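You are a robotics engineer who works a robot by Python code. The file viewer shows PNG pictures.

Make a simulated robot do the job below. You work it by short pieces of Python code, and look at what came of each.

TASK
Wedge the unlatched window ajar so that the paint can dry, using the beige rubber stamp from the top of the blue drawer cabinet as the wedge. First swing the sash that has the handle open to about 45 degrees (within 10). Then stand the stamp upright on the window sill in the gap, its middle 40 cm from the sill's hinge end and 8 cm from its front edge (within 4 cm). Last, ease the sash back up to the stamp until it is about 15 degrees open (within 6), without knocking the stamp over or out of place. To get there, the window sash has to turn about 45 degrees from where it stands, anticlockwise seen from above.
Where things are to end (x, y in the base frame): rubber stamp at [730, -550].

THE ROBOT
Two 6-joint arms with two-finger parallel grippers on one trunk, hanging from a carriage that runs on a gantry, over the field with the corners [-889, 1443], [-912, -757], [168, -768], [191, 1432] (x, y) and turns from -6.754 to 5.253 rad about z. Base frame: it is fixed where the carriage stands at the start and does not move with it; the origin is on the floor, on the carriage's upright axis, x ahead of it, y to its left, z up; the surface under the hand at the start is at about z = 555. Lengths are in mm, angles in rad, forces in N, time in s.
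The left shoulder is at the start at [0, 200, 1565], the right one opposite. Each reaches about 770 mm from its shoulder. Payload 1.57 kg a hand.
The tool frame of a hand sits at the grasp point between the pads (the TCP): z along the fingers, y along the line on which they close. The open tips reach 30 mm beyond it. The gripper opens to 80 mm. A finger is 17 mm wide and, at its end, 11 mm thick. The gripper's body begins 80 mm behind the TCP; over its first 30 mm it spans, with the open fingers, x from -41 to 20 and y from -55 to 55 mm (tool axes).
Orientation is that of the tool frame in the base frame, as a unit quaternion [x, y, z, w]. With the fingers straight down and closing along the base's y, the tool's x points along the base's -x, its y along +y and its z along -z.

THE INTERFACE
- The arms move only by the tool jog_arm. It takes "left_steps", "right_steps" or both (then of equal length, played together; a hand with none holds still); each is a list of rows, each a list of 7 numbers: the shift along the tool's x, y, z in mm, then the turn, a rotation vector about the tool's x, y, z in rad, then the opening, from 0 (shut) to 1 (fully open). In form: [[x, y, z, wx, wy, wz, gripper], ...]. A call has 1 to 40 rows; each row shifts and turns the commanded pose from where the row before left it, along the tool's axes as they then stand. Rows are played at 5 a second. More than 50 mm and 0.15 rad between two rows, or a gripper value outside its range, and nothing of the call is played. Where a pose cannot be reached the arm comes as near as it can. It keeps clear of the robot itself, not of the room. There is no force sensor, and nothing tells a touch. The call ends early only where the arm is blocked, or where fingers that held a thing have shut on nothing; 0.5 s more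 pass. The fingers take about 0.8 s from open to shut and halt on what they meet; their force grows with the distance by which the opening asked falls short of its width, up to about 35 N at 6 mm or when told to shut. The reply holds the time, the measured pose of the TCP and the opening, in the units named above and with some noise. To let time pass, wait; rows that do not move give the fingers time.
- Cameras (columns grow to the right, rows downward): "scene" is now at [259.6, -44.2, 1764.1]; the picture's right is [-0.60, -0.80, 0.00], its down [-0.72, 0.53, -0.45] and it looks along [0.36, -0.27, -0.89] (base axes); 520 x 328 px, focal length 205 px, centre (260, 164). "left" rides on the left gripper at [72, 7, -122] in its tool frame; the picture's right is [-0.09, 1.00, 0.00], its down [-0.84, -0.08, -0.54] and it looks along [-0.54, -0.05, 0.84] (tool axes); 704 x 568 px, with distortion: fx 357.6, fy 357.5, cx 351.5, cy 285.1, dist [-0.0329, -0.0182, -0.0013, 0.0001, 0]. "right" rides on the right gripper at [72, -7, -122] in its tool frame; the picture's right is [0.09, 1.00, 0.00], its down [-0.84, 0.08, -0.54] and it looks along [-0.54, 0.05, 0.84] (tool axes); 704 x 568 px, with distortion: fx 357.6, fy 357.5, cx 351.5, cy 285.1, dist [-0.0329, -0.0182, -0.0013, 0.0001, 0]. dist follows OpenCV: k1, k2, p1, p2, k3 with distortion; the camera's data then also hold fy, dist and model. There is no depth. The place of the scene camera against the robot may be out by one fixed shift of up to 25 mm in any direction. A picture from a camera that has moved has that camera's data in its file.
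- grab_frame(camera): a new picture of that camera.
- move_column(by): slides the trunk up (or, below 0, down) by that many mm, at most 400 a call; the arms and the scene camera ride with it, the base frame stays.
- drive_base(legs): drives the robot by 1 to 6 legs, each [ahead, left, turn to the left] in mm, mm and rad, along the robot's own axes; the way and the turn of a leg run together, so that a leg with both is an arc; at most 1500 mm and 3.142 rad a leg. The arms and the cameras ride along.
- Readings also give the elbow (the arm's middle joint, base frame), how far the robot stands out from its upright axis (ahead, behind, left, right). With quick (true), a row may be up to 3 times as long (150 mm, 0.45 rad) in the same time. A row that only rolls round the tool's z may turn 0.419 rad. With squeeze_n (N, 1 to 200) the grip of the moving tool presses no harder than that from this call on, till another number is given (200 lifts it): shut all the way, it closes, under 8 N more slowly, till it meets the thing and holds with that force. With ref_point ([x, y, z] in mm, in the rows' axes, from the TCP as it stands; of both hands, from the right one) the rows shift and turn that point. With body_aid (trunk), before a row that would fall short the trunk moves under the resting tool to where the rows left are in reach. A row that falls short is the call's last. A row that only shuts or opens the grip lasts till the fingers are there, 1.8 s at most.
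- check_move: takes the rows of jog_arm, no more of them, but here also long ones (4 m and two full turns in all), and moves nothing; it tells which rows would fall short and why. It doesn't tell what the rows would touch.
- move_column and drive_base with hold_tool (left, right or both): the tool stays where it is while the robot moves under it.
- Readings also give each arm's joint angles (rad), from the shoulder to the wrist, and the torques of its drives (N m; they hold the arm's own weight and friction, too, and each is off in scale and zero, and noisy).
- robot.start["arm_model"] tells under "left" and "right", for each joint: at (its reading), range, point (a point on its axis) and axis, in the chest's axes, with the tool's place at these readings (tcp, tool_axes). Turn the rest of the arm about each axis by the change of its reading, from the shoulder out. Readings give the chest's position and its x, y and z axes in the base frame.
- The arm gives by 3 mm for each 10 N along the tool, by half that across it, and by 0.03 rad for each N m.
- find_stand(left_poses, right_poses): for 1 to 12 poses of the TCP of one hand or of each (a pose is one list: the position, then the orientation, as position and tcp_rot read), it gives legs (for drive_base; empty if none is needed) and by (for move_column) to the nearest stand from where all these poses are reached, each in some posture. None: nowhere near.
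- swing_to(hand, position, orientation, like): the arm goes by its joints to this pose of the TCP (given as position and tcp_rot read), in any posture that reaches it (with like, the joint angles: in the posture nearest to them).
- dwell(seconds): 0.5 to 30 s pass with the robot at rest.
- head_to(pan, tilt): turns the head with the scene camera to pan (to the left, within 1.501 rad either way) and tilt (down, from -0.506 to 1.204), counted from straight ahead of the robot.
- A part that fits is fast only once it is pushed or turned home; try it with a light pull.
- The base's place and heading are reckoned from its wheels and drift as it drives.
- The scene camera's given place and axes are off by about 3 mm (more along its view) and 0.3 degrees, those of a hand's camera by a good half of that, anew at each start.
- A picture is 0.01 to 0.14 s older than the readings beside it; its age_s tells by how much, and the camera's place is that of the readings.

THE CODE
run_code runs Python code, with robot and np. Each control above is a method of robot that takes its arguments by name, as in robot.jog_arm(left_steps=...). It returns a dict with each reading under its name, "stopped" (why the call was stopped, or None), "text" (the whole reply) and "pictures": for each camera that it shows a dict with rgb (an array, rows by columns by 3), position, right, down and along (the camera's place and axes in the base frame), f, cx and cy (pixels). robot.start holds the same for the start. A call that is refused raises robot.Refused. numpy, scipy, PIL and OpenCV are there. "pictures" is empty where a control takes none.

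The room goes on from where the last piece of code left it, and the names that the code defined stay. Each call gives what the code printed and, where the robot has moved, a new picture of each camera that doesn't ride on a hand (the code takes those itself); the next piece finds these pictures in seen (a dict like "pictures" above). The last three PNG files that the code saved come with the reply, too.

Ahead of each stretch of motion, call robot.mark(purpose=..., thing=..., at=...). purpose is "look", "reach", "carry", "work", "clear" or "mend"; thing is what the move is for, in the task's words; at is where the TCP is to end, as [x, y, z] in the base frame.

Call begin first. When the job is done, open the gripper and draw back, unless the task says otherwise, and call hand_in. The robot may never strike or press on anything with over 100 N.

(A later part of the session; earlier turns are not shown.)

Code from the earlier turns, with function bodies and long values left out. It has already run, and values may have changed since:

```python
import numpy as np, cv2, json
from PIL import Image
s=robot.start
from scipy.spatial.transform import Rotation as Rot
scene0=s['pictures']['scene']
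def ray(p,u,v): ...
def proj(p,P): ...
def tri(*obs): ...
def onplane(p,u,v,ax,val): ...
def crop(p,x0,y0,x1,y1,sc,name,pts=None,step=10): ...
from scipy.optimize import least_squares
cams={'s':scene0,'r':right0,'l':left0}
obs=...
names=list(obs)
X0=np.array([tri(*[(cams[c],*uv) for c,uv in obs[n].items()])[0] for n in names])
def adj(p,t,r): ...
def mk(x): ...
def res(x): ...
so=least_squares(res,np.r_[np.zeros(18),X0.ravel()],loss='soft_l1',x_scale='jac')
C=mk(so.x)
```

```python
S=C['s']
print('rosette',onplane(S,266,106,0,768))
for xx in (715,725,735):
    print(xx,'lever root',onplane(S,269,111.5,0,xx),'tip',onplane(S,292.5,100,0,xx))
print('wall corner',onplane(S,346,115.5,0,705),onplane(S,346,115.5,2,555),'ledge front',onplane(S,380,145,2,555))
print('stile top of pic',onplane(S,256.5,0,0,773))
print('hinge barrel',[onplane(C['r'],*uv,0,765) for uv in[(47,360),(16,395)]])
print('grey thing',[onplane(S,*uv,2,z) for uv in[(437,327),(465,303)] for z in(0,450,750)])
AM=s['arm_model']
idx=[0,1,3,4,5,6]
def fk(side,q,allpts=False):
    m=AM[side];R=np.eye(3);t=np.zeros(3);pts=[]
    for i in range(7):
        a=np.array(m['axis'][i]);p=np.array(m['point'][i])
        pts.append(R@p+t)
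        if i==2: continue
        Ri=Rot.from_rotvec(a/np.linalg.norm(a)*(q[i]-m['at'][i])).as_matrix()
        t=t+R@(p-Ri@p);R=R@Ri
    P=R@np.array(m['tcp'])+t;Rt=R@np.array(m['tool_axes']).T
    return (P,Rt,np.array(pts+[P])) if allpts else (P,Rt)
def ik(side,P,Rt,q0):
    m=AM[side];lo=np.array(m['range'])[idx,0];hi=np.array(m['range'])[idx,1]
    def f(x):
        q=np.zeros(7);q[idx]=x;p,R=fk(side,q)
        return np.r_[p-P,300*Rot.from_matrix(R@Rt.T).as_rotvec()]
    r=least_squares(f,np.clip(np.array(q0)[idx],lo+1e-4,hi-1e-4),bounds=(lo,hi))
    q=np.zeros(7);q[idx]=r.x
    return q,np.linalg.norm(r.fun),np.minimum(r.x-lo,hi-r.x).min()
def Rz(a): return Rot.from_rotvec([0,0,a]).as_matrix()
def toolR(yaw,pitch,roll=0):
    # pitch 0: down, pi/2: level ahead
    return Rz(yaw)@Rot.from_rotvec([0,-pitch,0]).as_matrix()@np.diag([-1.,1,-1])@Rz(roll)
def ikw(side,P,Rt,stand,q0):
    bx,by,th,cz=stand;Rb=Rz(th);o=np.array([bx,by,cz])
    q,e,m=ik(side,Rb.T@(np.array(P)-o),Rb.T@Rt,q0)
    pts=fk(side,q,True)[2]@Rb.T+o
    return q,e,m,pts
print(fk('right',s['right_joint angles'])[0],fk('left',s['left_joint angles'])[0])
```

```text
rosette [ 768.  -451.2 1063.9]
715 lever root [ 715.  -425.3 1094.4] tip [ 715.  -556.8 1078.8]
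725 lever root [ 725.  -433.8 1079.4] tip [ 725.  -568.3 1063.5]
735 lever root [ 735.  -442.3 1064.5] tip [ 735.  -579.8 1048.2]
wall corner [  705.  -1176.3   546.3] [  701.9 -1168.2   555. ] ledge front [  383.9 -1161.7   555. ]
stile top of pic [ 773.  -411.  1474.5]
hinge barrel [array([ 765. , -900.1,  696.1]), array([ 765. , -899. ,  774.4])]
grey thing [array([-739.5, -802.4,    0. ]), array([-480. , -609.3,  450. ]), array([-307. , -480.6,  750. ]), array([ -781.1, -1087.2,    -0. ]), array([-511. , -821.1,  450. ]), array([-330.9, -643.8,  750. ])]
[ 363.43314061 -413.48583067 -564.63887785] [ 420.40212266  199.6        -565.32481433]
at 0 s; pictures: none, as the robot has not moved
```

```python
H=np.array([765,-900,0.])
def sash(P,a): return H+Rz(np.radians(a))@(np.array(P,float)-H)
G0=np.array([733,-515,1060.])
def sashdist(P,a):
    p=sash(P,-a); dx=max(773-p[0],0,p[0]-843); dy=max(-893-p[1],0,p[1]+419); return np.hypot(dx,dy)
def evalstand(st,verbose=False,gy=0,gp=np.pi/2,roll=np.pi/2,lp=0.7):
    out=[];q=[0,0.3,0,1.3,0,0,-roll]
    for a in (0,15,30,45):
        q,e,m,pts=ikw('right',sash(G0,a),toolR(np.radians(a)+gy,gp,roll),st,q)
        out.append((e,m))
        if verbose: print('R',a,q.round(2),round(e,1),round(m,2),'elbow',pts[3].round(),'wrist',pts[5].round())
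    sh=np.array([st[0],st[1],0])+Rz(st[2])@[0,200,0]
    for P in ([249,-432,685],[730,-550,680],[730,-550,760]):
        yaw=np.arctan2(P[1]-sh[1],P[0]-sh[0])
        q,e,m,pts=ikw('left',P,toolR(yaw,lp),st,[yaw-st[2],0,0,1,0,-.3,0])
        out.append((e,m))
        if verbose:
            d=min(sashdist(pts[i]+(pts[j]-pts[i])*t,45) for i,j in((1,3),(3,5),(5,7)) for t in np.linspace(0,1,10))
            print('L',P,round(yaw,2),q.round(2),round(e,1),round(m,2),'elbow',pts[3].round(),'wrist',pts[5].round(),'sash',round(d))
    hd=np.array([st[0],st[1],0])+Rz(st[2])@[200,0,0]
    if verbose: print('head',hd.round(),round(min(sashdist(hd,a) for a in range(0,50,3))))
    return out
for st in [(140,-400,-0.2,1150),(140,-400,-0.35,1150),(140,-450,0,1100),(140,-380,-0.35,1200),(100,-450,-0.2,1150)]:
    print(st);evalstand(st,True,lp=0.9)
```

```text
(140, -400, -0.2, 1150)
R 0 [-0.23  0.65  0.    1.55 -2.86  0.6  -1.8 ] 64.5 0.0 elbow [ 311. -589.  930.] wrist [ 521. -582. 1041.]
R 15 [-0.2   0.42  0.    2.11 -2.83  0.98 -1.75] 0.0 0.03 elbow [ 254. -595.  887.] wrist [ 417. -595. 1060.]
R 30 [ 0.18  0.31  0.    2.32 -2.17  1.26 -1.99] 0.0 0.25 elbow [ 216. -642.  872.] wrist [ 350. -695. 1060.]
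R 45 [ 0.59  0.38  0.    2.18 -1.56  1.57 -2.15] 0.0 0.38 elbow [ 201. -698.  881.] wrist [ 311. -809. 1060.]
L [249, -432, 685] -1.28 [-1.07 -0.68  0.    2.1   0.   -0.52 -0.01] 0.0 0.44 elbow [131. -46. 894.] wrist [ 198. -263.  825.] sash 219
L [730, -550, 680] -0.56 [-0.36  0.85  0.    0.25  0.   -0.2  -0.  ] 35.1 0.22 elbow [ 391. -337.  975.] wrist [ 556. -441.  839.] sash 95
L [730, -550, 760] -0.56 [-0.36  0.84  0.    0.57  0.   -0.5  -0.  ] 0.0 0.46 elbow [ 389. -336.  972.] wrist [ 581. -456.  900.] sash 95
head [ 336. -440.    0.] 146
(140, -400, -0.35, 1150)
R 0 [-0.51  0.89  0.    0.84 -1.72 -0.16 -3.  ] 78.5 0.0 elbow [ 325. -547.  986.] wrist [ 559. -509.  989.]
R 15 [-0.33  0.49  0.    1.97 -2.78  0.92 -1.79] 0.0 0.08 elbow [ 243. -591.  898.] wrist [ 417. -595. 1060.]
R 30 [ 0.02  0.38  0.    2.19 -2.17  1.22 -2.04] 0.0 0.38 elbow [ 205. -639.  881.] wrist [ 350. -695. 1060.]
R 45 [ 0.4   0.44  0.    2.06 -1.6   1.55 -2.21] 0.0 0.46 elbow [ 189. -696.  891.] wrist [ 311. -809. 1060.]
L [249, -432, 685] -1.39 [-1.03 -0.73  0.    2.11  0.01 -0.48 -0.01] 0.0 0.42 elbow [176. -38. 902.] wrist [ 217. -259.  825.] sash 219
L [730, -550, 680] -0.57 [-0.22  0.82  0.    0.25  0.   -0.17 -0.  ] 11.9 0.22 elbow [ 414. -345.  968.] wrist [ 574. -449.  827.] sash 98
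L [730, -550, 760] -0.57 [-0.22  0.65  0.    0.94  0.   -0.69 -0.  ] 0.0 0.27 elbow [ 384. -326.  929.] wrist [ 582. -454.  900.] sash 98
head [ 328. -469.    0.] 133
(140, -450, 0, 1100)
R 0 [-0.35  0.71  0.    1.78  2.71  0.97 -1.32] 0.0 0.15 elbow [ 350. -573.  893.] wrist [ 508. -515. 1060.]
R 15 [-0.39  0.48  0.    2.29  2.86  1.2  -1.47] 47.3 0.0 elbow [ 297. -586.  847.] wrist [ 404. -542. 1054.]
R 30 [-0.46  0.24  0.    2.57  2.86  1.18 -1.47] 124.3 0.0 elbow [ 233. -603.  814.] wrist [ 331. -555. 1024.]
R 45 [-0.41 -0.43  0.    2.57  2.86  0.29 -1.26] 218.3 0.0 elbow [  53. -688.  810.] wrist [ 251. -601.  909.]
L [249, -432, 685] -1.03 [-1.03 -0.82  0.    2.35  0.01 -0.63 -0.01] 0.0 0.22 elbow [ 37. -81. 868.] wrist [ 158. -281.  825.] sash 219
L [730, -550, 680] -0.47 [-0.47  0.94  0.    0.25  0.   -0.28 -0.  ] 18.2 0.22 elbow [ 375. -370.  947.] wrist [ 558. -463.  828.] sash 73
L [730, -550, 760] -0.47 [-0.47  0.85  0.    0.76  0.   -0.71 -0.  ] 0.0 0.25 elbow [ 362. -363.  925.] wrist [ 573. -470.  900.] sash 74
head [ 340. -450.    0.] 136
(140, -380, -0.35, 1200)
R 0 [-0.46  0.77  0.    0.92 -1.72 -0.11 -3.  ] 58.5 0.0 elbow [ 306. -541. 1007.] wrist [ 541. -515. 1003.]
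R 15 [-0.27  0.39  0.    1.89 -2.64  0.77 -1.94] 0.0 0.22 elbow [ 217. -579.  933.] wrist [ 417. -595. 1060.]
R 30 [ 0.08  0.28  0.    2.07 -2.03  1.15 -2.26] 0.0 0.49 elbow [ 177. -616.  918.] wrist [ 350. -695. 1060.]
R 45 [ 0.44  0.37  0.    1.92 -1.57  1.57 -2.42] 0.0 0.43 elbow [ 171. -668.  930.] wrist [ 311. -809. 1060.]
L [249, -432, 685] -1.4 [-1.05 -0.61  0.    1.85  0.01 -0.34 -0.01] 0.0 0.55 elbow [184. -49. 932.] wrist [ 220. -258.  825.] sash 219
L [730, -550, 680] -0.6 [-0.25  0.77  0.    0.25  0.   -0.12 -0.  ] 51.5 0.22 elbow [ 402. -325. 1005.] wrist [ 552. -428.  853.] sash 104
L [730, -550, 760] -0.6 [-0.25  0.88  0.    0.25  0.   -0.23 -0.  ] 3.8 0.22 elbow [ 418. -336. 1032.] wrist [ 582. -448.  902.] sash 104
head [ 328. -449.    0.] 146
(100, -450, -0.2, 1150)
R 0 [-0.5   1.08  0.    0.54 -1.72 -0.33 -3.  ] 62.9 0.0 elbow [ 331. -563. 1038.] wrist [ 558. -494. 1018.]
R 15 [-0.3   0.52  0.    1.88 -2.86  0.85 -1.76] 14.9 0.0 elbow [ 240. -628.  905.] wrist [ 422. -610. 1057.]
R 30 [-0.03  0.37  0.    2.21 -2.37  1.15 -1.95] 0.0 0.35 elbow [ 198. -669.  879.] wrist [ 350. -695. 1060.]
R 45 [ 0.38  0.38  0.    2.19 -1.74  1.46 -2.14] 0.0 0.38 elbow [ 180. -724.  881.] wrist [ 311. -809. 1060.]
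L [249, -432, 685] -1.02 [-0.81 -0.78  0.    2.12  0.02 -0.44 -0.02] 0.0 0.37 elbow [ 39. -94. 911.] wrist [ 157. -282.  825.] sash 219
L [730, -550, 680] -0.46 [-0.26  0.86  0.    0.25  0.   -0.2  -0.  ] 43.6 0.22 elbow [ 364. -367.  978.] wrist [ 540. -455.  843.] sash 72
L [730, -550, 760] -0.46 [-0.26  0.98  0.    0.25  0.   -0.33 -0.  ] 2.6 0.22 elbow [ 382. -376. 1010.] wrist [ 570. -470.  901.] sash 72
head [ 296. -490.    0.] 143
at 0 s; pictures: none, as the robot has not moved
```

```python
L1=np.hypot(247.7,177.5);o1=np.arctan2(247.7,177.5)-0.83898
L2=np.hypot(172.6,163.1);o2=np.arctan2(172.6,163.1)-0.95487
LO=np.array(AM['left']['range'])[:,0];HI=np.array(AM['left']['range'])[:,1]
def rz(a): c,s_=np.cos(a),np.sin(a);return np.array([[c,-s_,0],[s_,c,0],[0,0,1]])
def ry(a): c,s_=np.cos(a),np.sin(a);return np.array([[c,0,s_],[0,1,0],[-s_,0,c]])
Rz=rz
D=np.diag([-1.,1,-1])
def toolR(yaw,pitch,roll=0): return rz(yaw)@ry(-pitch)@D@rz(roll)
def wrap(a): return (a+np.pi)%(2*np.pi)-np.pi
def aik(side,P,Rt,st,flip):
    sg=1 if side=='left' else -1
    Rb=rz(st[2]);sh=np.array([st[0],st[1],st[3]])+Rb@[0,199.6*sg,0]
    Ww=np.array(P)-225*Rt[:,2]
    W=Rb.T@(Ww-sh);yaw=np.arctan2(W[1],W[0]);r=np.hypot(W[0],W[1]);d=np.hypot(r,W[2])
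    over=d-(L1+L2);d=min(d,L1+L2-1e-6)
    b=np.arctan2(r,-W[2]);a1=np.arccos(np.clip((L1*L1+d*d-L2*L2)/(2*L1*d),-1,1));a2=np.arccos(np.clip((L2*L2+d*d-L1*L1)/(2*L2*d),-1,1))
    j2=b-a1-o1;fp=b+a2-o2;j4=fp-j2
    M=(Rb@toolR(yaw,fp)).T@Rt   # = rz(a) ry(-j6) rz(c)
    be=np.arccos(np.clip(M[2,2],-1,1));a=np.arctan2(M[1,2],M[0,2]);c=np.arctan2(M[2,1],-M[2,0])
    j6=-be
    if flip: j6=be;a=wrap(a+np.pi);c=wrap(c+np.pi)
    q=np.array([sg*yaw,j2,0,j4,-sg*a,j6,-sg*c])
    m=np.minimum(q-LO,HI-q)[idx].min()
    el=sh+Rb@rz(yaw)@[L1*np.sin(b-a1),0,-L1*np.cos(b-a1)]
    return q,m,-over,(sh,el,Ww,np.array(P,float))
st=(140,-400,-0.35,1150)
print(aik('right',sash(G0,30),toolR(np.radians(30),np.pi/2,np.pi/2),st,True)[0].round(2))
q=aik('left',[249,-432,685],toolR(0,.3),st,False)[0];p,R=fk('left',q);print(q.round(2),rz(st[2])@p+[140,-400,1150],np.abs(rz(st[2])@R-toolR(0,.3)).max())
print(toolR(0,np.pi/2,np.pi/2).round(2))
def score(x,verbose=False,roll=-np.pi/2):
    st=x[:4];gy,lp,ypick,yplace=x[4:8];ms=[]
    for a,back in((0,80),(0,0),(15,0),(15,80),(30,0),(47,0)):
        R=toolR(np.radians(a)+gy,np.pi/2,roll)
        q,m,sl,pts=aik('right',sash(G0,a)-back*R[:,2],R,st,True);ms+=[m,sl/80,q[5]-.1]
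        if verbose: print('R',a,back,q.round(2),round(m,2),round(sl),pts[1].round(),pts[2].round())
    for P,y in(([249,-432,685],ypick),([249,-432,790],ypick),([450,-420,800],(ypick+yplace)/2),([730,-550,680],yplace),([720,-545,730],yplace)):
        q,m,sl,pts=aik('left',P,toolR(y,lp),st,False);ms+=[m,sl/80]
        if verbose: print('L',P,q.round(2),round(m,2),round(sl),pts[1].round(),pts[2].round())
    hd=np.array([st[0],st[1],0])+rz(st[2])@[200,0,0]
    h=min(sashdist(hd,a) for a in (35,41,47));ms.append((h-110)/200)
    if verbose: print('head',hd.round(),h)
    return -min(ms)
from scipy.optimize import differential_evolution
import time;t0=time.time()
r=differential_evolution(score,[(50,160),(-550,-150),(-1.2,0),(1050,1350),(-.1,.2),(0,.9),(-0.3,0.5),(-1.0,0)],maxiter=60,popsize=10,seed=1,polish=False)
print(r.x.round(2),r.fun,time.time()-t0);score(r.x,True)
```

```text
[ 0.02  0.38  0.    2.19 -2.17  1.22 -2.04]
[-1.34 -0.14  0.    2.09 -0.32 -1.96  1.57] [ 248.9021654  -431.98360519  684.97245865] 0.0001254793049306123
[[-0.  0.  1.]
 [ 1.  0.  0.]
 [-0.  1. -0.]]
[ 1.5934e+02 -5.3701e+02 -9.8000e-01  1.3274e+03  1.8000e-01  5.0000e-02
  2.6000e-01 -3.2000e-01] 0.6078290736930394 2.5264790058135986
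R 0 80 [-1.16  0.67  0.    0.83  0.    0.07 -1.57] 0.71 22 [ 205. -610. 1111.] [ 433. -569. 1060.]
R 0 0 [-1.16  0.99  0.    0.25  0.    0.33 -1.57] 0.22 -48 [ 261. -600. 1189.] [ 512. -555. 1060.]
R 15 0 [-1.02  0.62  0.    0.92 -1.5   0.4  -0.08] 0.85 29 [ 197. -641. 1101.] [ 431. -632. 1060.]
R 15 80 [-0.93  0.32  0.    1.43 -1.89  0.52  0.37] 0.94 89 [ 121. -654. 1051.] [ 358. -666. 1060.]
R 30 0 [-0.77  0.41  0.    1.3  -1.67  0.92  0.17] 1.09 71 [ 141. -679. 1062.] [ 373. -728. 1060.]
R 47 0 [-0.45  0.46  0.    1.21 -1.58  1.53  0.1 ] 0.48 60 [ 135. -730. 1070.] [ 340. -850. 1060.]
L [249, -432, 685] [-2.06 -0.48  0.    1.59  0.01 -1.16 -2.98] -0.2 116 [ 434. -415. 1043.] [ 239. -435.  910.]
L [249, -432, 790] [-2.06 -0.61  0.    2.13  0.01 -1.57 -2.98] -0.61 218 [ 471. -411. 1060.] [ 239. -435. 1015.]
L [450, -420, 800] [ 1.04 -0.52  0.    2.14  0.   -1.57 -0.08] -0.61 219 [ 203. -433. 1048.] [ 439. -420. 1025.]
L [730, -550, 680] [ 0.68  0.66  0.    0.25  0.   -0.87 -0.02] 0.09 -48 [ 529. -488. 1109.] [ 720. -547.  905.]
L [720, -545, 730] [ 0.69  0.71  0.    0.25  0.   -0.92 -0.03] 0.04 -6 [ 539. -490. 1120.] [ 710. -542.  955.]
head [ 271. -703.    0.] 201.81729107119648
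at 0 s; pictures: none, as the robot has not moved
```

```python
Rr=C['r']
print('desk',onplane(Rr,427,167,1,-331.5),onplane(Rr,434,154,1,-331.5),onplane(Rr,448,171.5,1,-331.5),onplane(Rr,468,0,1,-331.5), onplane(Rr,427,167,0,383.5))
print('desk edge scene',[onplane(S,351,280,2,z) for z in(740,760)],[onplane(S,299,218,2,z) for z in(740,760)])
def score(x,verbose=False,lflip=False,two=False,roll=-np.pi/2):
    stA=x[:4];gy,lp,ypick,yplace=x[4:8];ms=[]
    stB=np.array(stA);
    if two: stB[3]=x[8]
    for a,back,st in((0,70,stA),(0,0,stA),(15,0,stA),(46,0,stA),(46,0,stB),(15,0,stB),(15,70,stB)):
        R=toolR(np.radians(a)+gy,np.pi/2,roll)
        q,m,sl,pts=aik('right',sash(G0,a)-back*R[:,2],R,st,True);ms+=[m,sl/80,q[5]]
        if verbose: print('R',a,back,q.round(2),round(m,2),round(sl),pts[1].round(),pts[2].round())
    for P,y,st in(([249,-432,685],ypick,stA),([260,-432,730],ypick,stA),([450,-430,750],(ypick+yplace)/2,stA),([730,-550,680],yplace,stB),([710,-535,720],yplace,stB)):
        q,m,sl,pts=aik('left',P,toolR(y,lp),st,lflip);ms+=[m,sl/80]
        if lflip: ms.append(-q[4])
        if verbose: print('L',P,q.round(2),round(m,2),round(sl),pts[1].round(),pts[2].round())
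    hd=np.array([st[0],st[1],0])+rz(st[2])@[200,0,0]
    h=min(sashdist(hd,a) for a in (35,41,47));ms.append((h-110)/200)
    if verbose: print('head',hd.round(),h)
    return -min(ms)
for lflip,two in((True,False),(False,False),(False,True),(True,True)):
    r=differential_evolution(lambda x:score(x,False,lflip,two),[(0,160),(-650,-150),(-1.2,0.3),(1050,1450),(-.2,.25),(0,1.0),(-0.3,0.8),(-1.0,0.5),(1010,1300)],maxiter=120,popsize=10,seed=1,polish=False)
    print(lflip,two,r.x.round(2).tolist(),r.fun);score(r.x,True,lflip,two)
```

```text
desk [ 380.5 -331.5  736.5] [ 362.9 -331.5  755.2] [ 363.6 -331.5  816.5] [ 238.7 -331.5  764.7] [ 383.5 -328.6  723.9]
desk edge scene [array([   1. , -335.2,  740. ]), array([   6.3, -329.6,  760. ])] [array([ 333.6, -331.9,  740. ]), array([ 332.4, -326.4,  760. ])]
True False [159.83, -580.15, -0.89, 1210.94, 0.2, 0.39, 0.8, -0.89, 1270.18] 0.087074975825018
R 0 70 [-1.18  0.73  0.    1.21  2.9   0.38  1.79] -0.04 60 [ 222. -641. 1007.] [ 444. -575. 1060.]
R 0 0 [-1.17  1.18  0.    0.25  0.51  0.16 -2.07] 0.22 -7 [ 287. -626. 1127.] [ 513. -561. 1060.]
R 15 0 [-1.05  0.64  0.    1.38 -2.51  0.54  1.01] 0.35 83 [ 210. -674.  988.] [ 433. -638. 1060.]
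R 46 0 [-0.5   0.43  0.    1.76 -1.67  1.43  0.63] 0.58 145 [ 151. -766.  950.] [ 346. -846. 1060.]
R 46 0 [-0.5   0.43  0.    1.76 -1.67  1.43  0.63] 0.58 145 [ 151. -766.  950.] [ 346. -846. 1060.]
R 15 0 [-1.05  0.64  0.    1.38 -2.51  0.54  1.01] 0.35 83 [ 210. -674.  988.] [ 433. -638. 1060.]
R 15 70 [-0.99  0.43  0.    1.76 -2.56  0.71  1.11] 0.3 145 [ 162. -690.  950.] [ 371. -669. 1060.]
L [249, -432, 685] [-1.95 -0.46  0.    2.04 -2.95  1.92  0.53] -0.09 199 [ 414. -422.  925.] [ 189. -493.  893.]
L [260, -432, 730] [-1.92 -0.5   0.    2.25 -2.94  2.09  0.53] -0.08 244 [ 425. -416.  929.] [ 200. -493.  938.]
L [450, -430, 750] [ 1.39 -0.74  0.    2.42 -2.94  1.35  2.58] -0.07 283 [ 157. -541.  965.] [ 365. -426.  958.]
L [730, -550, 680] [ 0.8   0.33  0.    1.18 -2.85  1.25  2.27] 0.01 56 [ 445. -465.  936.] [ 676. -484.  888.]
L [710, -535, 720] [ 0.84  0.24  0.    1.48 -2.85  1.47  2.3 ] 0.01 98 [ 419. -458.  925.] [ 656. -469.  928.]
head [ 286. -735.    0.] 213.69381123644666
False False [112.28, -649.17, 0.26, 1076.14, 0.24, 0.99, 0.14, -0.14, 1079.81] 0.20370064892224632
R 0 70 [-0.48  0.75  0.    1.84  2.57  1.09  1.86] 0.3 159 [ 334. -686.  877.] [ 446. -584. 1060.]
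R 0 0 [-0.4   0.9   0.    1.47  2.58  0.89  1.95] 0.29 97 [ 367. -683.  914.] [ 514. -567. 1060.]
R 15 0 [-0.37  0.66  0.    2.07  3.    1.16  1.63] -0.14 204 [ 336. -717.  858.] [ 437. -644. 1060.]
R 46 0 [ 0.3   0.48  0.    2.72 -2.06  1.6   1.63] -0.16 353 [ 333. -849.  823.] [ 352. -849. 1060.]
R 46 0 [ 0.3   0.48  0.    2.72 -2.06  1.6   1.63] -0.16 353 [ 333. -849.  823.] [ 352. -849. 1060.]
R 15 0 [-0.37  0.66  0.    2.07  3.    1.16  1.63] -0.14 204 [ 336. -717.  858.] [ 437. -644. 1060.]
R 15 70 [-0.4   0.56  0.    2.38  2.97  1.37  1.6 ] -0.11 273 [ 312. -726.  836.] [ 375. -677. 1060.]
L [249, -432, 685] [-1.11 -0.95  0.    2.38 -0.97 -1.01  1.35] -0.05 274 [ -89. -286.  872.] [  62. -458.  808.]
L [260, -432, 730] [-0.37 -0.94  0.    2.58 -0.33 -0.68  0.39] -0.01 318 [-162. -432.  870.] [  73. -458.  853.]
L [450, -430, 750] [-0.13 -0.15  0.    2.3   0.12 -1.16 -0.12] -0.2 255 [  48. -458.  772.] [ 261. -430.  873.]
L [730, -550, 680] [-0.4   0.95  0.    0.25 -0.02 -0.21  0.02] 0.22 -16 [ 324. -493.  927.] [ 543. -524.  803.]
L [710, -535, 720] [-0.37  0.75  0.    0.82  0.03 -0.58 -0.04] 0.38 22 [ 290. -483.  876.] [ 523. -509.  843.]
head [ 306. -598.    0.] 117.45623839759708
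False True [71.08, -644.52, 0.06, 1143.72, 0.05, 0.98, 0.05, -0.11, 1011.85] -0.05983332961105825
R 0 70 [-0.66  0.87  0.    1.22  2.13  0.82  2.4 ] 0.6 61 [ 273. -677.  973.] [ 438. -531. 1060.]
R 0 0 [-0.58  1.18  0.    0.53  1.78  0.6   2.89] 0.12 5 [ 318. -669. 1059.] [ 508. -527. 1060.]
R 15 0 [-0.55  0.67  0.    1.63  2.71  0.78  1.89] 0.15 121 [ 259. -720.  928.] [ 420. -606. 1060.]
R 46 0 [-0.02  0.26  0.    2.46 -2.32  1.27  1.27] 0.1 292 [ 192. -835.  859.] [ 318. -825. 1060.]
R 46 0 [-0.02  0.79  0.    2.5  -2.36  1.68  1.68] 0.06 302 [ 321. -825.  823.] [ 318. -825. 1060.]
R 15 0 [-0.55  0.98  0.    1.66  2.8   1.09  1.73] 0.06 127 [ 304. -688.  870.] [ 420. -606. 1060.]
R 15 70 [-0.61  0.87  0.    2.01  2.77  1.32  1.67] 0.09 192 [ 281. -686.  842.] [ 354. -628. 1060.]
L [249, -432, 685] [ 0.88 -0.85  0.    2.08  1.08 -0.82 -1.5 ] 0.14 208 [ -63. -611.  919.] [  62. -441.  810.]
L [260, -432, 730] [ 0.21 -0.88  0.    2.29  0.41 -0.47 -0.49] 0.27 253 [-146. -502.  925.] [  73. -441.  855.]
L [450, -430, 750] [ 0.04 -0.21  0.    2.07  0.14 -0.88 -0.16] 0.08 204 [  29. -448.  841.] [ 263. -425.  875.]
L [730, -550, 680] [-0.23  0.91  0.    0.6  -0.11 -0.53  0.13] 0.43 8 [ 314. -490.  852.] [ 544. -530.  805.]
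L [710, -535, 720] [-0.21  0.77  0.    1.06 -0.05 -0.85  0.05] 0.11 43 [ 290. -480.  817.] [ 524. -515.  845.]
head [ 271. -632.    0.] 162.14034519736865
True True [159.87, -585.19, -0.85, 1217.27, 0.22, 0.42, 0.8, -0.97, 1191.27] 0.08805486543338992
R 0 70 [-1.16  0.72  0.    1.21  2.87  0.36  1.82] -0.01 60 [ 224. -649. 1011.] [ 445. -578. 1060.]
R 0 0 [-1.14  1.17  0.    0.25  0.5   0.17 -2.07] 0.22 -7 [ 289. -632. 1130.] [ 513. -563. 1060.]
R 15 0 [-1.03  0.62  0.    1.38 -2.52  0.52  1.01] 0.35 83 [ 211. -681.  991.] [ 435. -640. 1060.]
R 46 0 [-0.48  0.4   0.    1.78 -1.68  1.42  0.62] 0.59 148 [ 150. -771.  952.] [ 348. -847. 1060.]
R 46 0 [-0.48  0.45  0.    1.83 -1.69  1.43  0.72] 0.58 158 [ 161. -775.  933.] [ 348. -847. 1060.]
R 15 0 [-1.03  0.65  0.    1.44 -2.59  0.59  1.1 ] 0.27 91 [ 218. -679.  971.] [ 435. -640. 1060.]
R 15 70 [-0.97  0.46  0.    1.81 -2.62  0.77  1.18] 0.24 154 [ 173. -697.  934.] [ 372. -672. 1060.]
L [249, -432, 685] [-1.95 -0.45  0.    1.99 -2.95  1.92  0.48] -0.09 189 [ 405. -419.  930.] [ 185. -498.  890.]
L [260, -432, 730] [-1.92 -0.5   0.    2.21 -2.95  2.09  0.49] -0.09 235 [ 417. -411.  935.] [ 196. -498.  935.]
L [450, -430, 750] [ 1.41 -0.74  0.    2.39 -2.88  1.31  2.47] -0.02 274 [ 158. -549.  971.] [ 358. -422.  955.]
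L [730, -550, 680] [ 0.79  0.35  0.    1.23 -2.8   1.32  2.19] 0.06 63 [ 443. -461.  918.] [ 678. -474.  885.]
L [710, -535, 720] [ 0.83  0.27  0.    1.52 -2.8   1.53  2.22] 0.06 104 [ 421. -455.  908.] [ 658. -459.  925.]
head [ 292. -735.    0.] 209.71761338741328
at 0 s; pictures: none, as the robot has not moved
```

```python
def score(x,verbose=False,mode=0,roll=-np.pi/2):
    stA=x[:4];gy,lp,ypick,yplace=x[4:8];ms=[]
    stB=np.array(stA);stB[3]=x[8]
    stO=stB if mode==0 else stA
    for a,back,st in((0,70,stO),(0,0,stO),(15,0,stO),(46,0,stO),(46,0,stB),(15,0,stB),(15,70,stB)):
        R=toolR(np.radians(a)+gy,np.pi/2,roll)
        q,m,sl,pts=aik('right',sash(G0,a)-back*R[:,2],R,st,True);ms+=[m,sl/60,q[5],-q[4]]
        if verbose: print('R',a,back,q.round(2),round(m,2),round(sl),pts[1].round(),pts[2].round())
    for P,y,st in(([249,-432,683],ypick,stA),([249,-432,715],ypick,stA),([730,-550,678],yplace,stB),([725,-545,715],yplace,stB)):
        q,m,sl,pts=aik('left',P,toolR(y,lp),st,False);ms+=[m,sl/60]
        d=min(sashdist(pts[i]+(pts[i+1]-pts[i])*t,46) for i in(0,1) for t in (.25,.5,.75,1));ms.append((d-65)/200)
        if verbose: print('L',P,q.round(2),round(m,2),round(sl),pts[1].round(),pts[2].round(),round(d))
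    hd=np.array([st[0],st[1],0])+rz(st[2])@[200,0,0]
    h=min(sashdist(hd,a) for a in (35,41,47));ms.append((h-110)/200)
    if verbose: print('head',hd.round(),h)
    return -min(ms)
for mode in(0,1):
  for seed in (1,2):
    r=differential_evolution(lambda x:score(x,False,mode),[(50,160),(-550,-200),(-1.2,0.1),(1150,1420),(-.2,.25),(0,0.9),(-0.4,0.3),(-1.0,0.0),(1010,1300)],maxiter=100,popsize=8,seed=seed,polish=False)
    print(mode,r.x.round(2).tolist(),r.fun);score(r.x,True,mode)
```

```text
0 [86.04, -458.73, -0.57, 1402.01, 0.24, 0.59, -0.39, -0.53, 1132.34] 0.038209100774275195
R 0 70 [-0.66  0.87  0.    1.26 -2.86  0.58  1.33] 0.0 67 [ 231. -605.  963.] [ 447. -586. 1060.]
R 0 0 [-0.68  1.33  0.    0.25 -1.63  0.13  0.06] 0.22 -2 [ 279. -594. 1092.] [ 515. -569. 1060.]
R 15 0 [-0.53  0.83  0.    1.34 -2.33  0.79  0.93] 0.53 78 [ 225. -637.  953.] [ 437. -645. 1060.]
R 46 0 [-0.03  0.76  0.    1.5  -1.56  1.58  0.69] 0.43 101 [ 179. -746.  936.] [ 353. -850. 1060.]
R 46 0 [-0.03  0.76  0.    1.5  -1.56  1.58  0.69] 0.43 101 [ 179. -746.  936.] [ 353. -850. 1060.]
R 15 0 [-0.53  0.83  0.    1.34 -2.33  0.79  0.93] 0.53 78 [ 225. -637.  953.] [ 437. -645. 1060.]
R 15 70 [-0.44  0.66  0.    1.71 -2.35  0.98  1.05] 0.52 135 [ 190. -655.  914.] [ 376. -679. 1060.]
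L [249, -432, 683] [-1.58  0.1   0.    0.25 -0.97 -0.73  2.62] 0.22 -2 [ 159. -343. 1104.] [ 133. -384.  869.] 341
L [249, -432, 715] [-1.58 -0.18  0.    0.92 -0.72 -0.99  2.24] -0.03 29 [ 205. -272. 1098.] [ 133. -384.  901.] 341
L [730, -550, 678] [ 0.14  0.9   0.    0.35  0.09 -0.66 -0.15] 0.3 1 [ 428. -398.  970.] [ 621. -487.  864.] 85
L [725, -545, 715] [ 0.14  0.74  0.    0.85  0.07 -1.   -0.12] -0.04 24 [ 401. -384.  931.] [ 616. -482.  901.] 85
head [ 255. -566.    0.] 163.98232203504136
0 [83.6, -454.11, -0.53, 1397.7, 0.24, 0.6, -0.35, -0.44, 1117.8] 0.031212025146336142
R 0 70 [-0.62  0.88  0.    1.32 -2.89  0.64  1.37] -0.03 74 [ 237. -604.  950.] [ 446. -585. 1060.]
R 0 0 [-0.64  1.24  0.    0.52 -2.53  0.23  0.97] 0.33 5 [ 279. -594. 1050.] [ 514. -568. 1060.]
R 15 0 [-0.49  0.84  0.    1.39 -2.37  0.83  0.99] 0.49 85 [ 232. -636.  941.] [ 437. -644. 1060.]
R 46 0 [ 0.02  0.77  0.    1.54 -1.56  1.58  0.75] 0.43 107 [ 185. -749.  925.] [ 352. -850. 1060.]
R 46 0 [ 0.02  0.77  0.    1.54 -1.56  1.58  0.75] 0.43 107 [ 185. -749.  925.] [ 352. -850. 1060.]
R 15 0 [-0.49  0.84  0.    1.39 -2.37  0.83  0.99] 0.49 85 [ 232. -636.  941.] [ 437. -644. 1060.]
R 15 70 [-0.4   0.68  0.    1.75 -2.38  1.02  1.1 ] 0.49 142 [ 198. -655.  904.] [ 376. -678. 1060.]
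L [249, -432, 683] [-1.52  0.11  0.    0.25 -1.01 -0.73  2.59] 0.22 -1 [ 153. -341. 1100.] [ 129. -388.  868.] 342
L [249, -432, 715] [-1.52 -0.17  0.    0.93 -0.74 -0.99  2.18] -0.03 30 [ 192. -265. 1094.] [ 129. -388.  900.] 342
L [730, -550, 678] [ 0.07  0.97  0.    0.25 -0.02 -0.62  0.03] 0.22 -2 [ 425. -401.  975.] [ 614. -495.  863.] 77
L [725, -545, 715] [ 0.07  0.79  0.    0.81 -0.01 -0.99  0.01] -0.03 21 [ 398. -386.  928.] [ 609. -490.  900.] 78
head [ 257. -555.    0.] 162.54642802632364
1 [99.39, -477.85, -0.09, 1366.24, 0.25, 0.8, -0.37, -0.51, 1015.46] -0.014863383485031523
R 0 70 [-0.33  0.37  0.    1.19 -0.71  0.01 -0.86] 0.97 58 [ 219. -643. 1096.] [ 447. -588. 1060.]
R 0 0 [-0.33  0.79  0.    0.4  -0.02  0.38 -1.55] 0.37 1 [ 315. -620. 1178.] [ 515. -570. 1060.]
R 15 0 [-0.17  0.3   0.    1.3  -1.63  0.43  0.07] 1.23 72 [ 203. -666. 1087.] [ 438. -646. 1060.]
R 46 0 [ 0.48  0.18  0.    1.48 -1.57  1.62  0.08] 0.39 97 [ 155. -723. 1074.] [ 354. -851. 1060.]
R 46 0 [ 0.48  0.83  0.    2.12 -1.52  1.58  1.38] 0.43 216 [ 289. -809.  835.] [ 354. -851. 1060.]
R 15 0 [-0.17  0.87  0.    1.96 -2.7   1.29  1.44] 0.17 182 [ 335. -655.  846.] [ 438. -646. 1060.]
R 15 70 [-0.07  0.8   0.    2.25 -2.62  1.49  1.53] 0.25 244 [ 323. -680.  829.] [ 377. -681. 1060.]
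L [249, -432, 683] [-1.68 -0.07  0.    0.57 -1.27 -0.83  2.45] 0.13 7 [ 114. -291. 1062.] [  98. -373.  839.] 376
L [249, -432, 715] [-1.68 -0.25  0.    1.01 -1.07 -0.94  2.14] 0.02 38 [ 125. -237. 1064.] [  98. -373.  871.] 376
L [730, -550, 678] [-0.3   1.06  0.    0.39  0.15 -0.65 -0.2 ] 0.31 1 [ 377. -385.  896.] [ 589. -471.  834.] 83
L [725, -545, 715] [-0.29  0.95  0.    0.78  0.12 -0.94 -0.16] 0.02 19 [ 363. -378.  866.] [ 584. -466.  871.] 86
head [ 299. -495.    0.] 139.4544371584262
1 [114.93, -467.39, -0.06, 1371.72, 0.25, 0.79, -0.39, -0.47, 1025.48] -0.01946921797464729
R 0 70 [-0.28  0.28  0.    1.3  -2.12  0.02  0.55] 0.74 72 [ 218. -640. 1090.] [ 447. -587. 1060.]
R 0 0 [-0.29  0.6   0.    0.76 -0.09  0.21 -1.49] 0.72 17 [ 298. -621. 1141.] [ 515. -570. 1060.]
R 15 0 [-0.12  0.22  0.    1.39 -1.66  0.45  0.1 ] 1.17 84 [ 202. -661. 1083.] [ 438. -646. 1060.]
R 46 0 [ 0.58  0.14  0.    1.51 -1.56  1.68  0.07] 0.32 102 [ 163. -710. 1076.] [ 354. -851. 1060.]
R 46 0 [ 0.58  0.78  0.    2.19 -1.46  1.59  1.4 ] 0.38 229 [ 295. -807.  834.] [ 354. -851. 1060.]
R 15 0 [-0.12  0.81  0.    2.07 -2.68  1.34  1.46] 0.18 205 [ 346. -652.  841.] [ 438. -646. 1060.]
R 15 70 [-0.01  0.75  0.    2.35 -2.58  1.54  1.55] 0.21 266 [ 334. -678.  826.] [ 377. -680. 1060.]
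L [249, -432, 683] [-1.75  0.02  0.    0.41 -1.3  -0.81  2.54] 0.12 2 [ 117. -306. 1070.] [ 101. -372.  842.] 374
L [249, -432, 715] [-1.75 -0.21  0.    0.96 -1.05 -0.94  2.15] 0.02 33 [ 133. -239. 1068.] [ 101. -372.  874.] 374
L [730, -550, 678] [-0.37  1.04  0.    0.39  0.04 -0.65 -0.06] 0.31 1 [ 380. -384.  902.] [ 588. -478.  837.] 79
L [725, -545, 715] [-0.37  0.93  0.    0.79  0.04 -0.94 -0.05] 0.02 19 [ 366. -376.  871.] [ 583. -473.  874.] 82
head [ 315. -479.    0.] 135.8433744851659
at 0 s; pictures: none, as the robot has not moved
```

```python
def scoreB(x,verbose=False,lflip=False,roll=-np.pi/2):
    st=x[:4];gy,lp,yplace=x[4:7];ms=[]
    for a,back in((0,60),(0,0),(8,0),(15,0),(46,0),(15,60)):
        R=toolR(np.radians(a)+gy,np.pi/2,roll)
        q,m,sl,pts=aik('right',sash(G0,a)-back*R[:,2],R,st,True);ms+=[m,sl/60,q[5],-q[4]]
        if verbose: print('R',a,back,q.round(2),round(m,2),round(sl),pts[1].round(),pts[2].round())
    for P,y in(([730,-550,678],yplace),([725,-545,705],yplace)):
        q,m,sl,pts=aik('left',P,toolR(y,lp),st,lflip);ms+=[m,sl/60]
        d=min(sashdist(pts[i]+(pts[i+1]-pts[i])*t,46) for i in(0,1) for t in (.25,.5,.75,1));ms.append((d-65)/200)
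        if verbose: print('L',P,q.round(2),round(m,2),round(sl),pts[1].round(),pts[2].round(),round(d))
    hd=np.array([st[0],st[1],0])+rz(st[2])@[200,0,0]
    h=min(sashdist(hd,a) for a in (35,41,47));ms.append((h-120)/200)
    if verbose: print('head',hd.round(),h)
    return -min(ms)
for lflip in(False,True):
  for seed in (1,2):
    r=differential_evolution(lambda x:scoreB(x,False,lflip),[(50,162),(-550,-150),(-1.2,0.1),(1010,1400),(-.1,.2),(0.3,0.9),(-1.2,0.3)],maxiter=120,popsize=8,seed=seed,polish=False)
    print(lflip,r.x.round(2).tolist(),r.fun);scoreB(r.x,True,lflip)
```

```text
False [135.55, -326.1, -0.77, 1148.91, 0.13, 0.88, -0.71] -0.261111884495256
R 0 60 [-0.59  0.82  0.    1.3  -2.6   0.62  1.12] 0.26 72 [ 236. -512.  966.] [ 450. -551. 1060.]
R 0 0 [-0.63  1.08  0.    0.74 -2.29  0.36  0.75] 0.57 16 [ 276. -509. 1035.] [ 510. -543. 1060.]
R 8 0 [-0.53  0.88  0.    1.16 -2.26  0.68  0.81] 0.6 54 [ 244. -529.  983.] [ 463. -582. 1060.]
R 15 0 [-0.43  0.8   0.    1.34 -2.11  0.89  0.77] 0.75 77 [ 223. -549.  961.] [ 426. -621. 1060.]
R 46 0 [ 0.06  0.96  0.    1.01 -1.5   1.75  0.4 ] 0.26 38 [ 176. -666. 1001.] [ 331. -836. 1060.]
R 15 60 [-0.34  0.67  0.    1.62 -2.11  1.03  0.87] 0.75 119 [ 190. -560.  932.] [ 371. -644. 1060.]
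L [730, -550, 678] [ 0.11  0.57  0.    0.75  0.09 -0.44 -0.11] 0.52 16 [ 426. -301.  912.] [ 599. -437.  821.] 135
L [725, -545, 705] [ 0.11  0.49  0.    1.02  0.07 -0.63 -0.08] 0.33 39 [ 410. -289.  897.] [ 594. -432.  848.] 136
head [ 279. -466.    0.] 172.2223768990512
False [146.54, -314.27, -0.83, 1155.82, 0.09, 0.89, -0.72] -0.2580921526680142
R 0 60 [-0.63  0.8   0.    1.31 -2.6   0.6   1.11] 0.26 72 [ 234. -497.  969.] [ 449. -541. 1060.]
R 0 0 [-0.66  1.06  0.    0.74 -2.28  0.35  0.74] 0.58 16 [ 276. -496. 1038.] [ 509. -536. 1060.]
R 8 0 [-0.57  0.87  0.    1.16 -2.25  0.66  0.8 ] 0.61 54 [ 243. -515.  986.] [ 461. -575. 1060.]
R 15 0 [-0.46  0.79  0.    1.34 -2.1   0.88  0.75] 0.76 76 [ 220. -535.  966.] [ 423. -614. 1060.]
R 46 0 [ 0.03  0.98  0.    0.93 -1.51  1.75  0.34] 0.26 30 [ 174. -654. 1014.] [ 325. -831. 1060.]
R 15 60 [-0.36  0.65  0.    1.61 -2.11  1.02  0.85] 0.76 118 [ 187. -544.  936.] [ 367. -635. 1060.]
L [730, -550, 678] [ 0.13  0.51  0.    0.83  0.03 -0.45 -0.04] 0.51 22 [ 429. -294.  907.] [ 599. -436.  820.] 138
L [725, -545, 705] [ 0.14  0.43  0.    1.08  0.02 -0.62 -0.03] 0.34 45 [ 415. -281.  895.] [ 594. -431.  847.] 139
head [ 281. -462.    0.] 172.40335055760755
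True [161.24, -274.0, -0.91, 1159.73, 0.0, 0.9, -0.52] -0.2020471412035664
R 0 60 [-0.65  0.79  0.    1.3  -2.65  0.58  1.15] 0.21 72 [ 235. -459.  971.] [ 448. -515. 1060.]
R 0 0 [-0.68  1.06  0.    0.73 -2.32  0.32  0.77] 0.55 15 [ 277. -461. 1042.] [ 508. -515. 1060.]
R 8 0 [-0.57  0.87  0.    1.14 -2.26  0.64  0.8 ] 0.6 52 [ 243. -480.  990.] [ 457. -555. 1060.]
R 15 0 [-0.46  0.79  0.    1.31 -2.1   0.86  0.73] 0.76 73 [ 219. -500.  970.] [ 417. -595. 1060.]
R 46 0 [ 0.04  1.08  0.    0.69 -1.54  1.74  0.2 ] 0.26 13 [ 170. -626. 1046.] [ 310. -818. 1060.]
R 15 60 [-0.37  0.65  0.    1.6  -2.11  1.    0.84] 0.75 116 [ 184. -505.  939.] [ 359. -610. 1060.]
L [730, -550, 678] [ 0.03  0.57  0.    0.68  2.48  0.47 -2.31] 0.38 12 [ 441. -299.  923.] [ 577. -463.  818.] 105
L [725, -545, 705] [ 0.03  0.48  0.    0.98  2.66  0.64 -2.51] 0.21 35 [ 426. -281.  906.] [ 572. -458.  845.] 106
head [ 284. -432.    0.] 189.94006954467875
True [120.51, -345.73, -0.71, 1091.14, 0.2, 0.88, -1.11] -0.25893946363917064
R 0 60 [-0.55  0.94  0.    1.31 -2.6   0.75  1.16] 0.26 73 [ 252. -539.  939.] [ 454. -572. 1060.]
R 0 0 [-0.59  1.19  0.    0.75 -2.39  0.48  0.88] 0.47 16 [ 282. -532. 1008.] [ 512. -560. 1060.]
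R 8 0 [-0.5   1.    0.    1.16 -2.31  0.78  0.91] 0.55 54 [ 259. -554.  956.] [ 468. -598. 1060.]
R 15 0 [-0.4   0.92  0.    1.35 -2.16  0.99  0.88] 0.7 78 [ 241. -576.  935.] [ 433. -637. 1060.]
R 46 0 [ 0.07  1.04  0.    1.08 -1.46  1.75  0.56] 0.26 45 [ 189. -692.  966.] [ 345. -845. 1060.]
R 15 60 [-0.3   0.81  0.    1.61 -2.14  1.13  0.98] 0.72 119 [ 213. -593.  905.] [ 379. -663. 1060.]
L [730, -550, 678] [ 0.24  0.7   0.    0.77 -2.45  0.82  2.18] 0.41 18 [ 447. -292.  880.] [ 652. -394.  821.] 183
L [725, -545, 705] [ 0.25  0.63  0.    1.   -2.53  0.96  2.31] 0.33 37 [ 435. -285.  867.] [ 647. -389.  848.] 185
head [ 273. -475.    0.] 171.78789272783413
at 0 s; pictures: none, as the robot has not moved
```

```python
BOX={'socket':([305,-308,757],[366,-217,862]),'rail':([362,-332,720],[385,1100,820]),'clamp':([380,-277,720],[425,-246,796]),'desk':([-350,-332,720],[385,1100,760]),'plat':([385,55,500],[720,1100,660]),'paint':([635,140,650],[720,480,1150])}
def boxd(P,b): return np.linalg.norm(np.maximum(0,np.maximum(np.array(b[0])-P,P-np.array(b[1]))))
def obst(P): return min(boxd(P,b) for b in BOX.values())
def headd(st,angs=(35,41,47)):
    hd=np.array([st[0],st[1],0])+rz(st[2])@[200,0,0]
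    return min(sashdist(hd,a) for a in angs)
def scoreQ(x,verbose=False,mode='Q',roll=-np.pi/2):
    A=np.array(x[:4]);B=np.array(x[4:8]);gy,lp,ypick,yplace=x[8:12];ms=[]
    if mode=='Q1': B[3]=A[3]
    O=B if mode=='P3' else A
    for a,back,st in((0,60,O),(0,0,O),(10,0,O),(45,0,O),(45,0,B),(16,0,B),(16,60,B)):
        R=toolR(np.radians(a)+gy,np.pi/2,roll)
        q,m,sl,pts=aik('right',sash(G0,a)-back*R[:,2],R,st,True);ms+=[m,sl/60,q[5],-q[4]]
        if verbose: print('R',a,back,q.round(2),round(m,2),round(sl),pts[1].round(),pts[2].round())
    for P,y,st in(([249,-432,683],ypick,A),([249,-432,710],ypick,A),([730,-550,678],yplace,B),([725,-545,705],yplace,B)):
        q,m,sl,pts=aik('left',P,toolR(y,lp),st,False);ms+=[m,sl/60]
        d=min(sashdist(pts[1]+(pts[2]-pts[1])*t,46) for t in (0,.3,.6,1));ms.append((d-65)/200)
        o=obst(pts[1]);ms.append((o-55)/150)
        if verbose: print('L',P,q.round(2),round(m,2),round(sl),pts[1].round(),pts[2].round(),round(d),round(o))
    for st in(O,B): ms.append((headd(st)-120)/200)
    if verbose: print('head',headd(O),headd(B))
    return -min(ms)+0.00005*(np.hypot(*(A-B)[:2])+200*abs(A[2]-B[2]))
for mode in('Q','Q1','P3'):
    r=differential_evolution(lambda x:scoreQ(x,False,mode),[(-200,160),(-600,-150),(-1,0.4),(1150,1400),(50,160),(-550,-200),(-1.2,0),(1100,1300),(-.1,.15),(0.3,0.9),(-.4,.2),(-1,0)],maxiter=200,popsize=5,seed=3,polish=False,tol=1e-4)
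    print(mode,r.x.round(2).tolist(),r.fun);scoreQ(r.x,True,mode)
```

```text
Q [-64.77, -312.12, 0.38, 1204.28, 141.4, -417.56, -1.1, 1238.51, 0.14, 0.9, -0.39, -0.78] -0.2612688412971109
R 0 60 [ 0.52  0.69  0.    1.32 -2.55  0.51  1.04] 0.31 75 [ 226. -526.  991.] [ 451. -556. 1060.]
R 0 0 [ 0.48  0.95  0.    0.79 -2.15  0.29  0.6 ] 0.71 19 [ 274. -524. 1055.] [ 510. -547. 1060.]
R 10 0 [ 0.6   0.72  0.    1.26 -2.15  0.66  0.69] 0.71 66 [ 229. -546.  998.] [ 453. -597. 1060.]
R 45 0 [ 1.18  0.77  0.    1.16 -1.52  1.72  0.36] 0.29 54 [ 173. -665. 1009.] [ 335. -831. 1060.]
R 45 0 [-0.39  0.88  0.    0.78 -1.56  1.64  0.09] 0.36 18 [ 156. -675. 1072.] [ 335. -831. 1060.]
R 16 0 [-0.84  0.79  0.    0.97 -1.8   0.71  0.29] 0.94 34 [ 194. -570. 1049.] [ 423. -631. 1060.]
R 16 60 [-0.75  0.6   0.    1.33 -1.92  0.84  0.5 ] 0.94 76 [ 151. -576. 1008.] [ 368. -656. 1060.]
L [249, -432, 683] [-1.2   0.26  0.    1.02 -0.68 -0.54  0.88] 0.42 39 [ -63. -208.  921.] [  86. -365.  823.] 391 161
L [249, -432, 710] [-1.2   0.22  0.    1.2  -0.56 -0.65  0.73] 0.31 59 [ -71. -200.  916.] [  86. -365.  850.] 391 156
L [730, -550, 678] [ 0.77  0.25  0.    0.86  0.95 -0.42 -1.19] 0.54 25 [ 420. -362.  953.] [ 604. -427.  818.] 123 119
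L [725, -545, 705] [ 0.78  0.16  0.    1.12  0.71 -0.55 -0.93] 0.41 50 [ 395. -353.  944.] [ 599. -422.  845.] 124 98
head 442.2224742470445 189.03326267122645
Q1 [-39.33, -324.13, 0.33, 1224.41, 125.25, -441.06, -0.99, 1213.67, 0.15, 0.89, -0.4, -0.85] -0.2635903958070919
R 0 60 [ 0.43  0.61  0.    1.38 -2.57  0.49  1.06] 0.29 83 [ 224. -534.  995.] [ 451. -558. 1060.]
R 0 0 [ 0.4   0.85  0.    0.9  -2.25  0.29  0.7 ] 0.61 28 [ 274. -531. 1050.] [ 511. -549. 1060.]
R 10 0 [ 0.52  0.64  0.    1.33 -2.16  0.64  0.7 ] 0.7 75 [ 228. -553. 1001.] [ 453. -598. 1060.]
R 45 0 [ 1.12  0.67  0.    1.27 -1.51  1.72  0.37] 0.29 67 [ 174. -666. 1007.] [ 337. -831. 1060.]
R 45 0 [-0.35  0.77  0.    1.06 -1.57  1.57  0.26] 0.43 43 [ 147. -691. 1031.] [ 337. -831. 1060.]
R 16 0 [-0.82  0.78  0.    1.05 -1.92  0.65  0.43] 0.94 42 [ 191. -591. 1033.] [ 424. -632. 1060.]
R 16 60 [-0.74  0.59  0.    1.41 -2.04  0.79  0.63] 0.82 87 [ 149. -600.  992.] [ 369. -657. 1060.]
L [249, -432, 683] [-1.2   0.18  0.    1.06 -0.77 -0.54  1.01] 0.42 43 [ -48. -202.  932.] [  88. -364.  824.] 390 172
L [249, -432, 710] [-1.2   0.13  0.    1.25 -0.64 -0.65  0.85] 0.31 65 [ -56. -192.  929.] [  88. -364.  851.] 390 169
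L [730, -550, 678] [ 0.73  0.35  0.    0.77  0.99 -0.54 -1.31] 0.42 18 [ 424. -367.  952.] [ 614. -419.  819.] 127 122
L [725, -545, 705] [ 0.74  0.26  0.    1.05  0.79 -0.67 -1.07] 0.29 42 [ 398. -359.  940.] [ 609. -414.  846.] 129 98
head 405.20328512239973 188.95081829212353
P3 [-143.12, -404.35, -0.87, 1303.38, 159.93, -300.37, -0.89, 1171.75, 0.06, 0.84, -0.21, -0.97] -0.24718929707847914
R 0 60 [-0.65  0.77  0.    1.3  -2.56  0.58  1.07] 0.3 72 [ 232. -481.  977.] [ 449. -533. 1060.]
R 0 0 [-0.69  1.03  0.    0.74 -2.21  0.34  0.66] 0.65 16 [ 276. -482. 1045.] [ 508. -530. 1060.]
R 10 0 [-0.56  0.81  0.    1.21 -2.16  0.71  0.73] 0.7 60 [ 234. -506.  988.] [ 448. -580. 1060.]
R 45 0 [ 0.    0.98  0.    0.86 -1.52  1.74  0.27] 0.27 25 [ 174. -636. 1030.] [ 322. -819. 1060.]
R 45 0 [ 0.    0.98  0.    0.86 -1.52  1.74  0.27] 0.27 25 [ 174. -636. 1030.] [ 322. -819. 1060.]
R 16 0 [-0.46  0.75  0.    1.33 -2.04  0.9   0.68] 0.83 76 [ 215. -522.  974.] [ 416. -615. 1060.]
R 16 60 [-0.36  0.62  0.    1.59 -2.04  1.03  0.78] 0.83 115 [ 181. -529.  945.] [ 360. -635. 1060.]
L [249, -432, 683] [-0.14 -0.2   0.    1.13 -1.16 -0.62  1.68] 0.34 51 [  -5. -253. 1000.] [  85. -397.  833.] 376 240
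L [249, -432, 710] [-0.14 -0.27  0.    1.34 -1.   -0.68  1.48] 0.28 77 [ -16. -235. 1002.] [  85. -397.  860.] 376 242
L [730, -550, 678] [ 0.25  0.54  0.    0.74  0.51 -0.53 -0.69] 0.43 16 [ 463. -284.  929.] [ 636. -412.  828.] 176 117
L [725, -545, 705] [ 0.26  0.45  0.    1.02  0.4  -0.7  -0.55] 0.26 39 [ 445. -270.  913.] [ 631. -407.  855.] 178 95
head 172.67828784684232 172.67828784684232
at 0 s; pictures: none, as the robot has not moved
```

```python
A=np.array([-130,-335,-0.88,1290.]);B=np.array([160,-305,-0.88,1172.])
pts=[]
for t in np.linspace(0,1,9):
    p=np.array([A[0]*t,A[1]*t,0])+rz(A[2]*t)@[362,-413,0]
    for z in (0,): pts.append(p+[0,0,z])
print(np.array(pts).round(),proj(S,pts).round())
crop(S,320,140,520,328,6,'a.png',pts=pts,step=20)
x=np.r_[A,B,0.06,0.8,-0.25,-0.9];print(scoreQ(x,True,'P3'))
```

```text
[[ 362. -413.    0.]
 [ 298. -492.    0.]
 [ 231. -566.    0.]
 [ 160. -634.    0.]
 [  87. -695.    0.]
 [  11. -751.    0.]
 [ -65. -799.    0.]
 [-141. -842.    0.]
 [-218. -877.    0.]] [[289. 229.]
 [301. 229.]
 [313. 230.]
 [325. 232.]
 [337. 235.]
 [349. 239.]
 [360. 243.]
 [371. 248.]
 [382. 253.]]
R 0 60 [-0.66  0.76  0.    1.33 -2.61  0.58  1.11] 0.26 75 [ 232. -483.  974.] [ 449. -532. 1060.]
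R 0 0 [-0.69  1.01  0.    0.78 -2.29  0.33  0.75] 0.57 19 [ 276. -484. 1040.] [ 508. -528. 1060.]
R 10 0 [-0.56  0.8   0.    1.24 -2.2   0.71  0.76] 0.67 64 [ 234. -508.  984.] [ 448. -579. 1060.]
R 45 0 [ 0.01  0.94  0.    0.94 -1.52  1.73  0.31] 0.28 31 [ 173. -637. 1020.] [ 321. -819. 1060.]
R 45 0 [ 0.01  0.94  0.    0.94 -1.52  1.73  0.31] 0.28 31 [ 173. -637. 1020.] [ 321. -819. 1060.]
R 16 0 [-0.46  0.74  0.    1.36 -2.06  0.89  0.71] 0.8 80 [ 215. -525.  970.] [ 416. -614. 1060.]
R 16 60 [-0.36  0.61  0.    1.62 -2.06  1.03  0.8 ] 0.8 120 [ 180. -531.  942.] [ 359. -634. 1060.]
L [249, -432, 683] [-0.33 -0.08  0.    1.13 -0.97 -0.79  1.59] 0.17 51 [  27. -216.  985.] [  93. -392.  840.] 372 225
L [249, -432, 710] [-0.33 -0.14  0.    1.33 -0.87 -0.88  1.44] 0.08 76 [  21. -199.  985.] [  93. -392.  867.] 372 225
L [730, -550, 678] [ 0.22  0.53  0.    0.78  0.33 -0.55 -0.45] 0.41 19 [ 457. -289.  927.] [ 630. -424.  835.] 165 112
L [725, -545, 705] [ 0.22  0.45  0.    1.04  0.26 -0.72 -0.37] 0.24 41 [ 441. -277.  914.] [ 625. -419.  862.] 167 91
head 169.30928238143792 169.30928238143792
-0.06844674395228802
at 0 s; pictures: a.png
```

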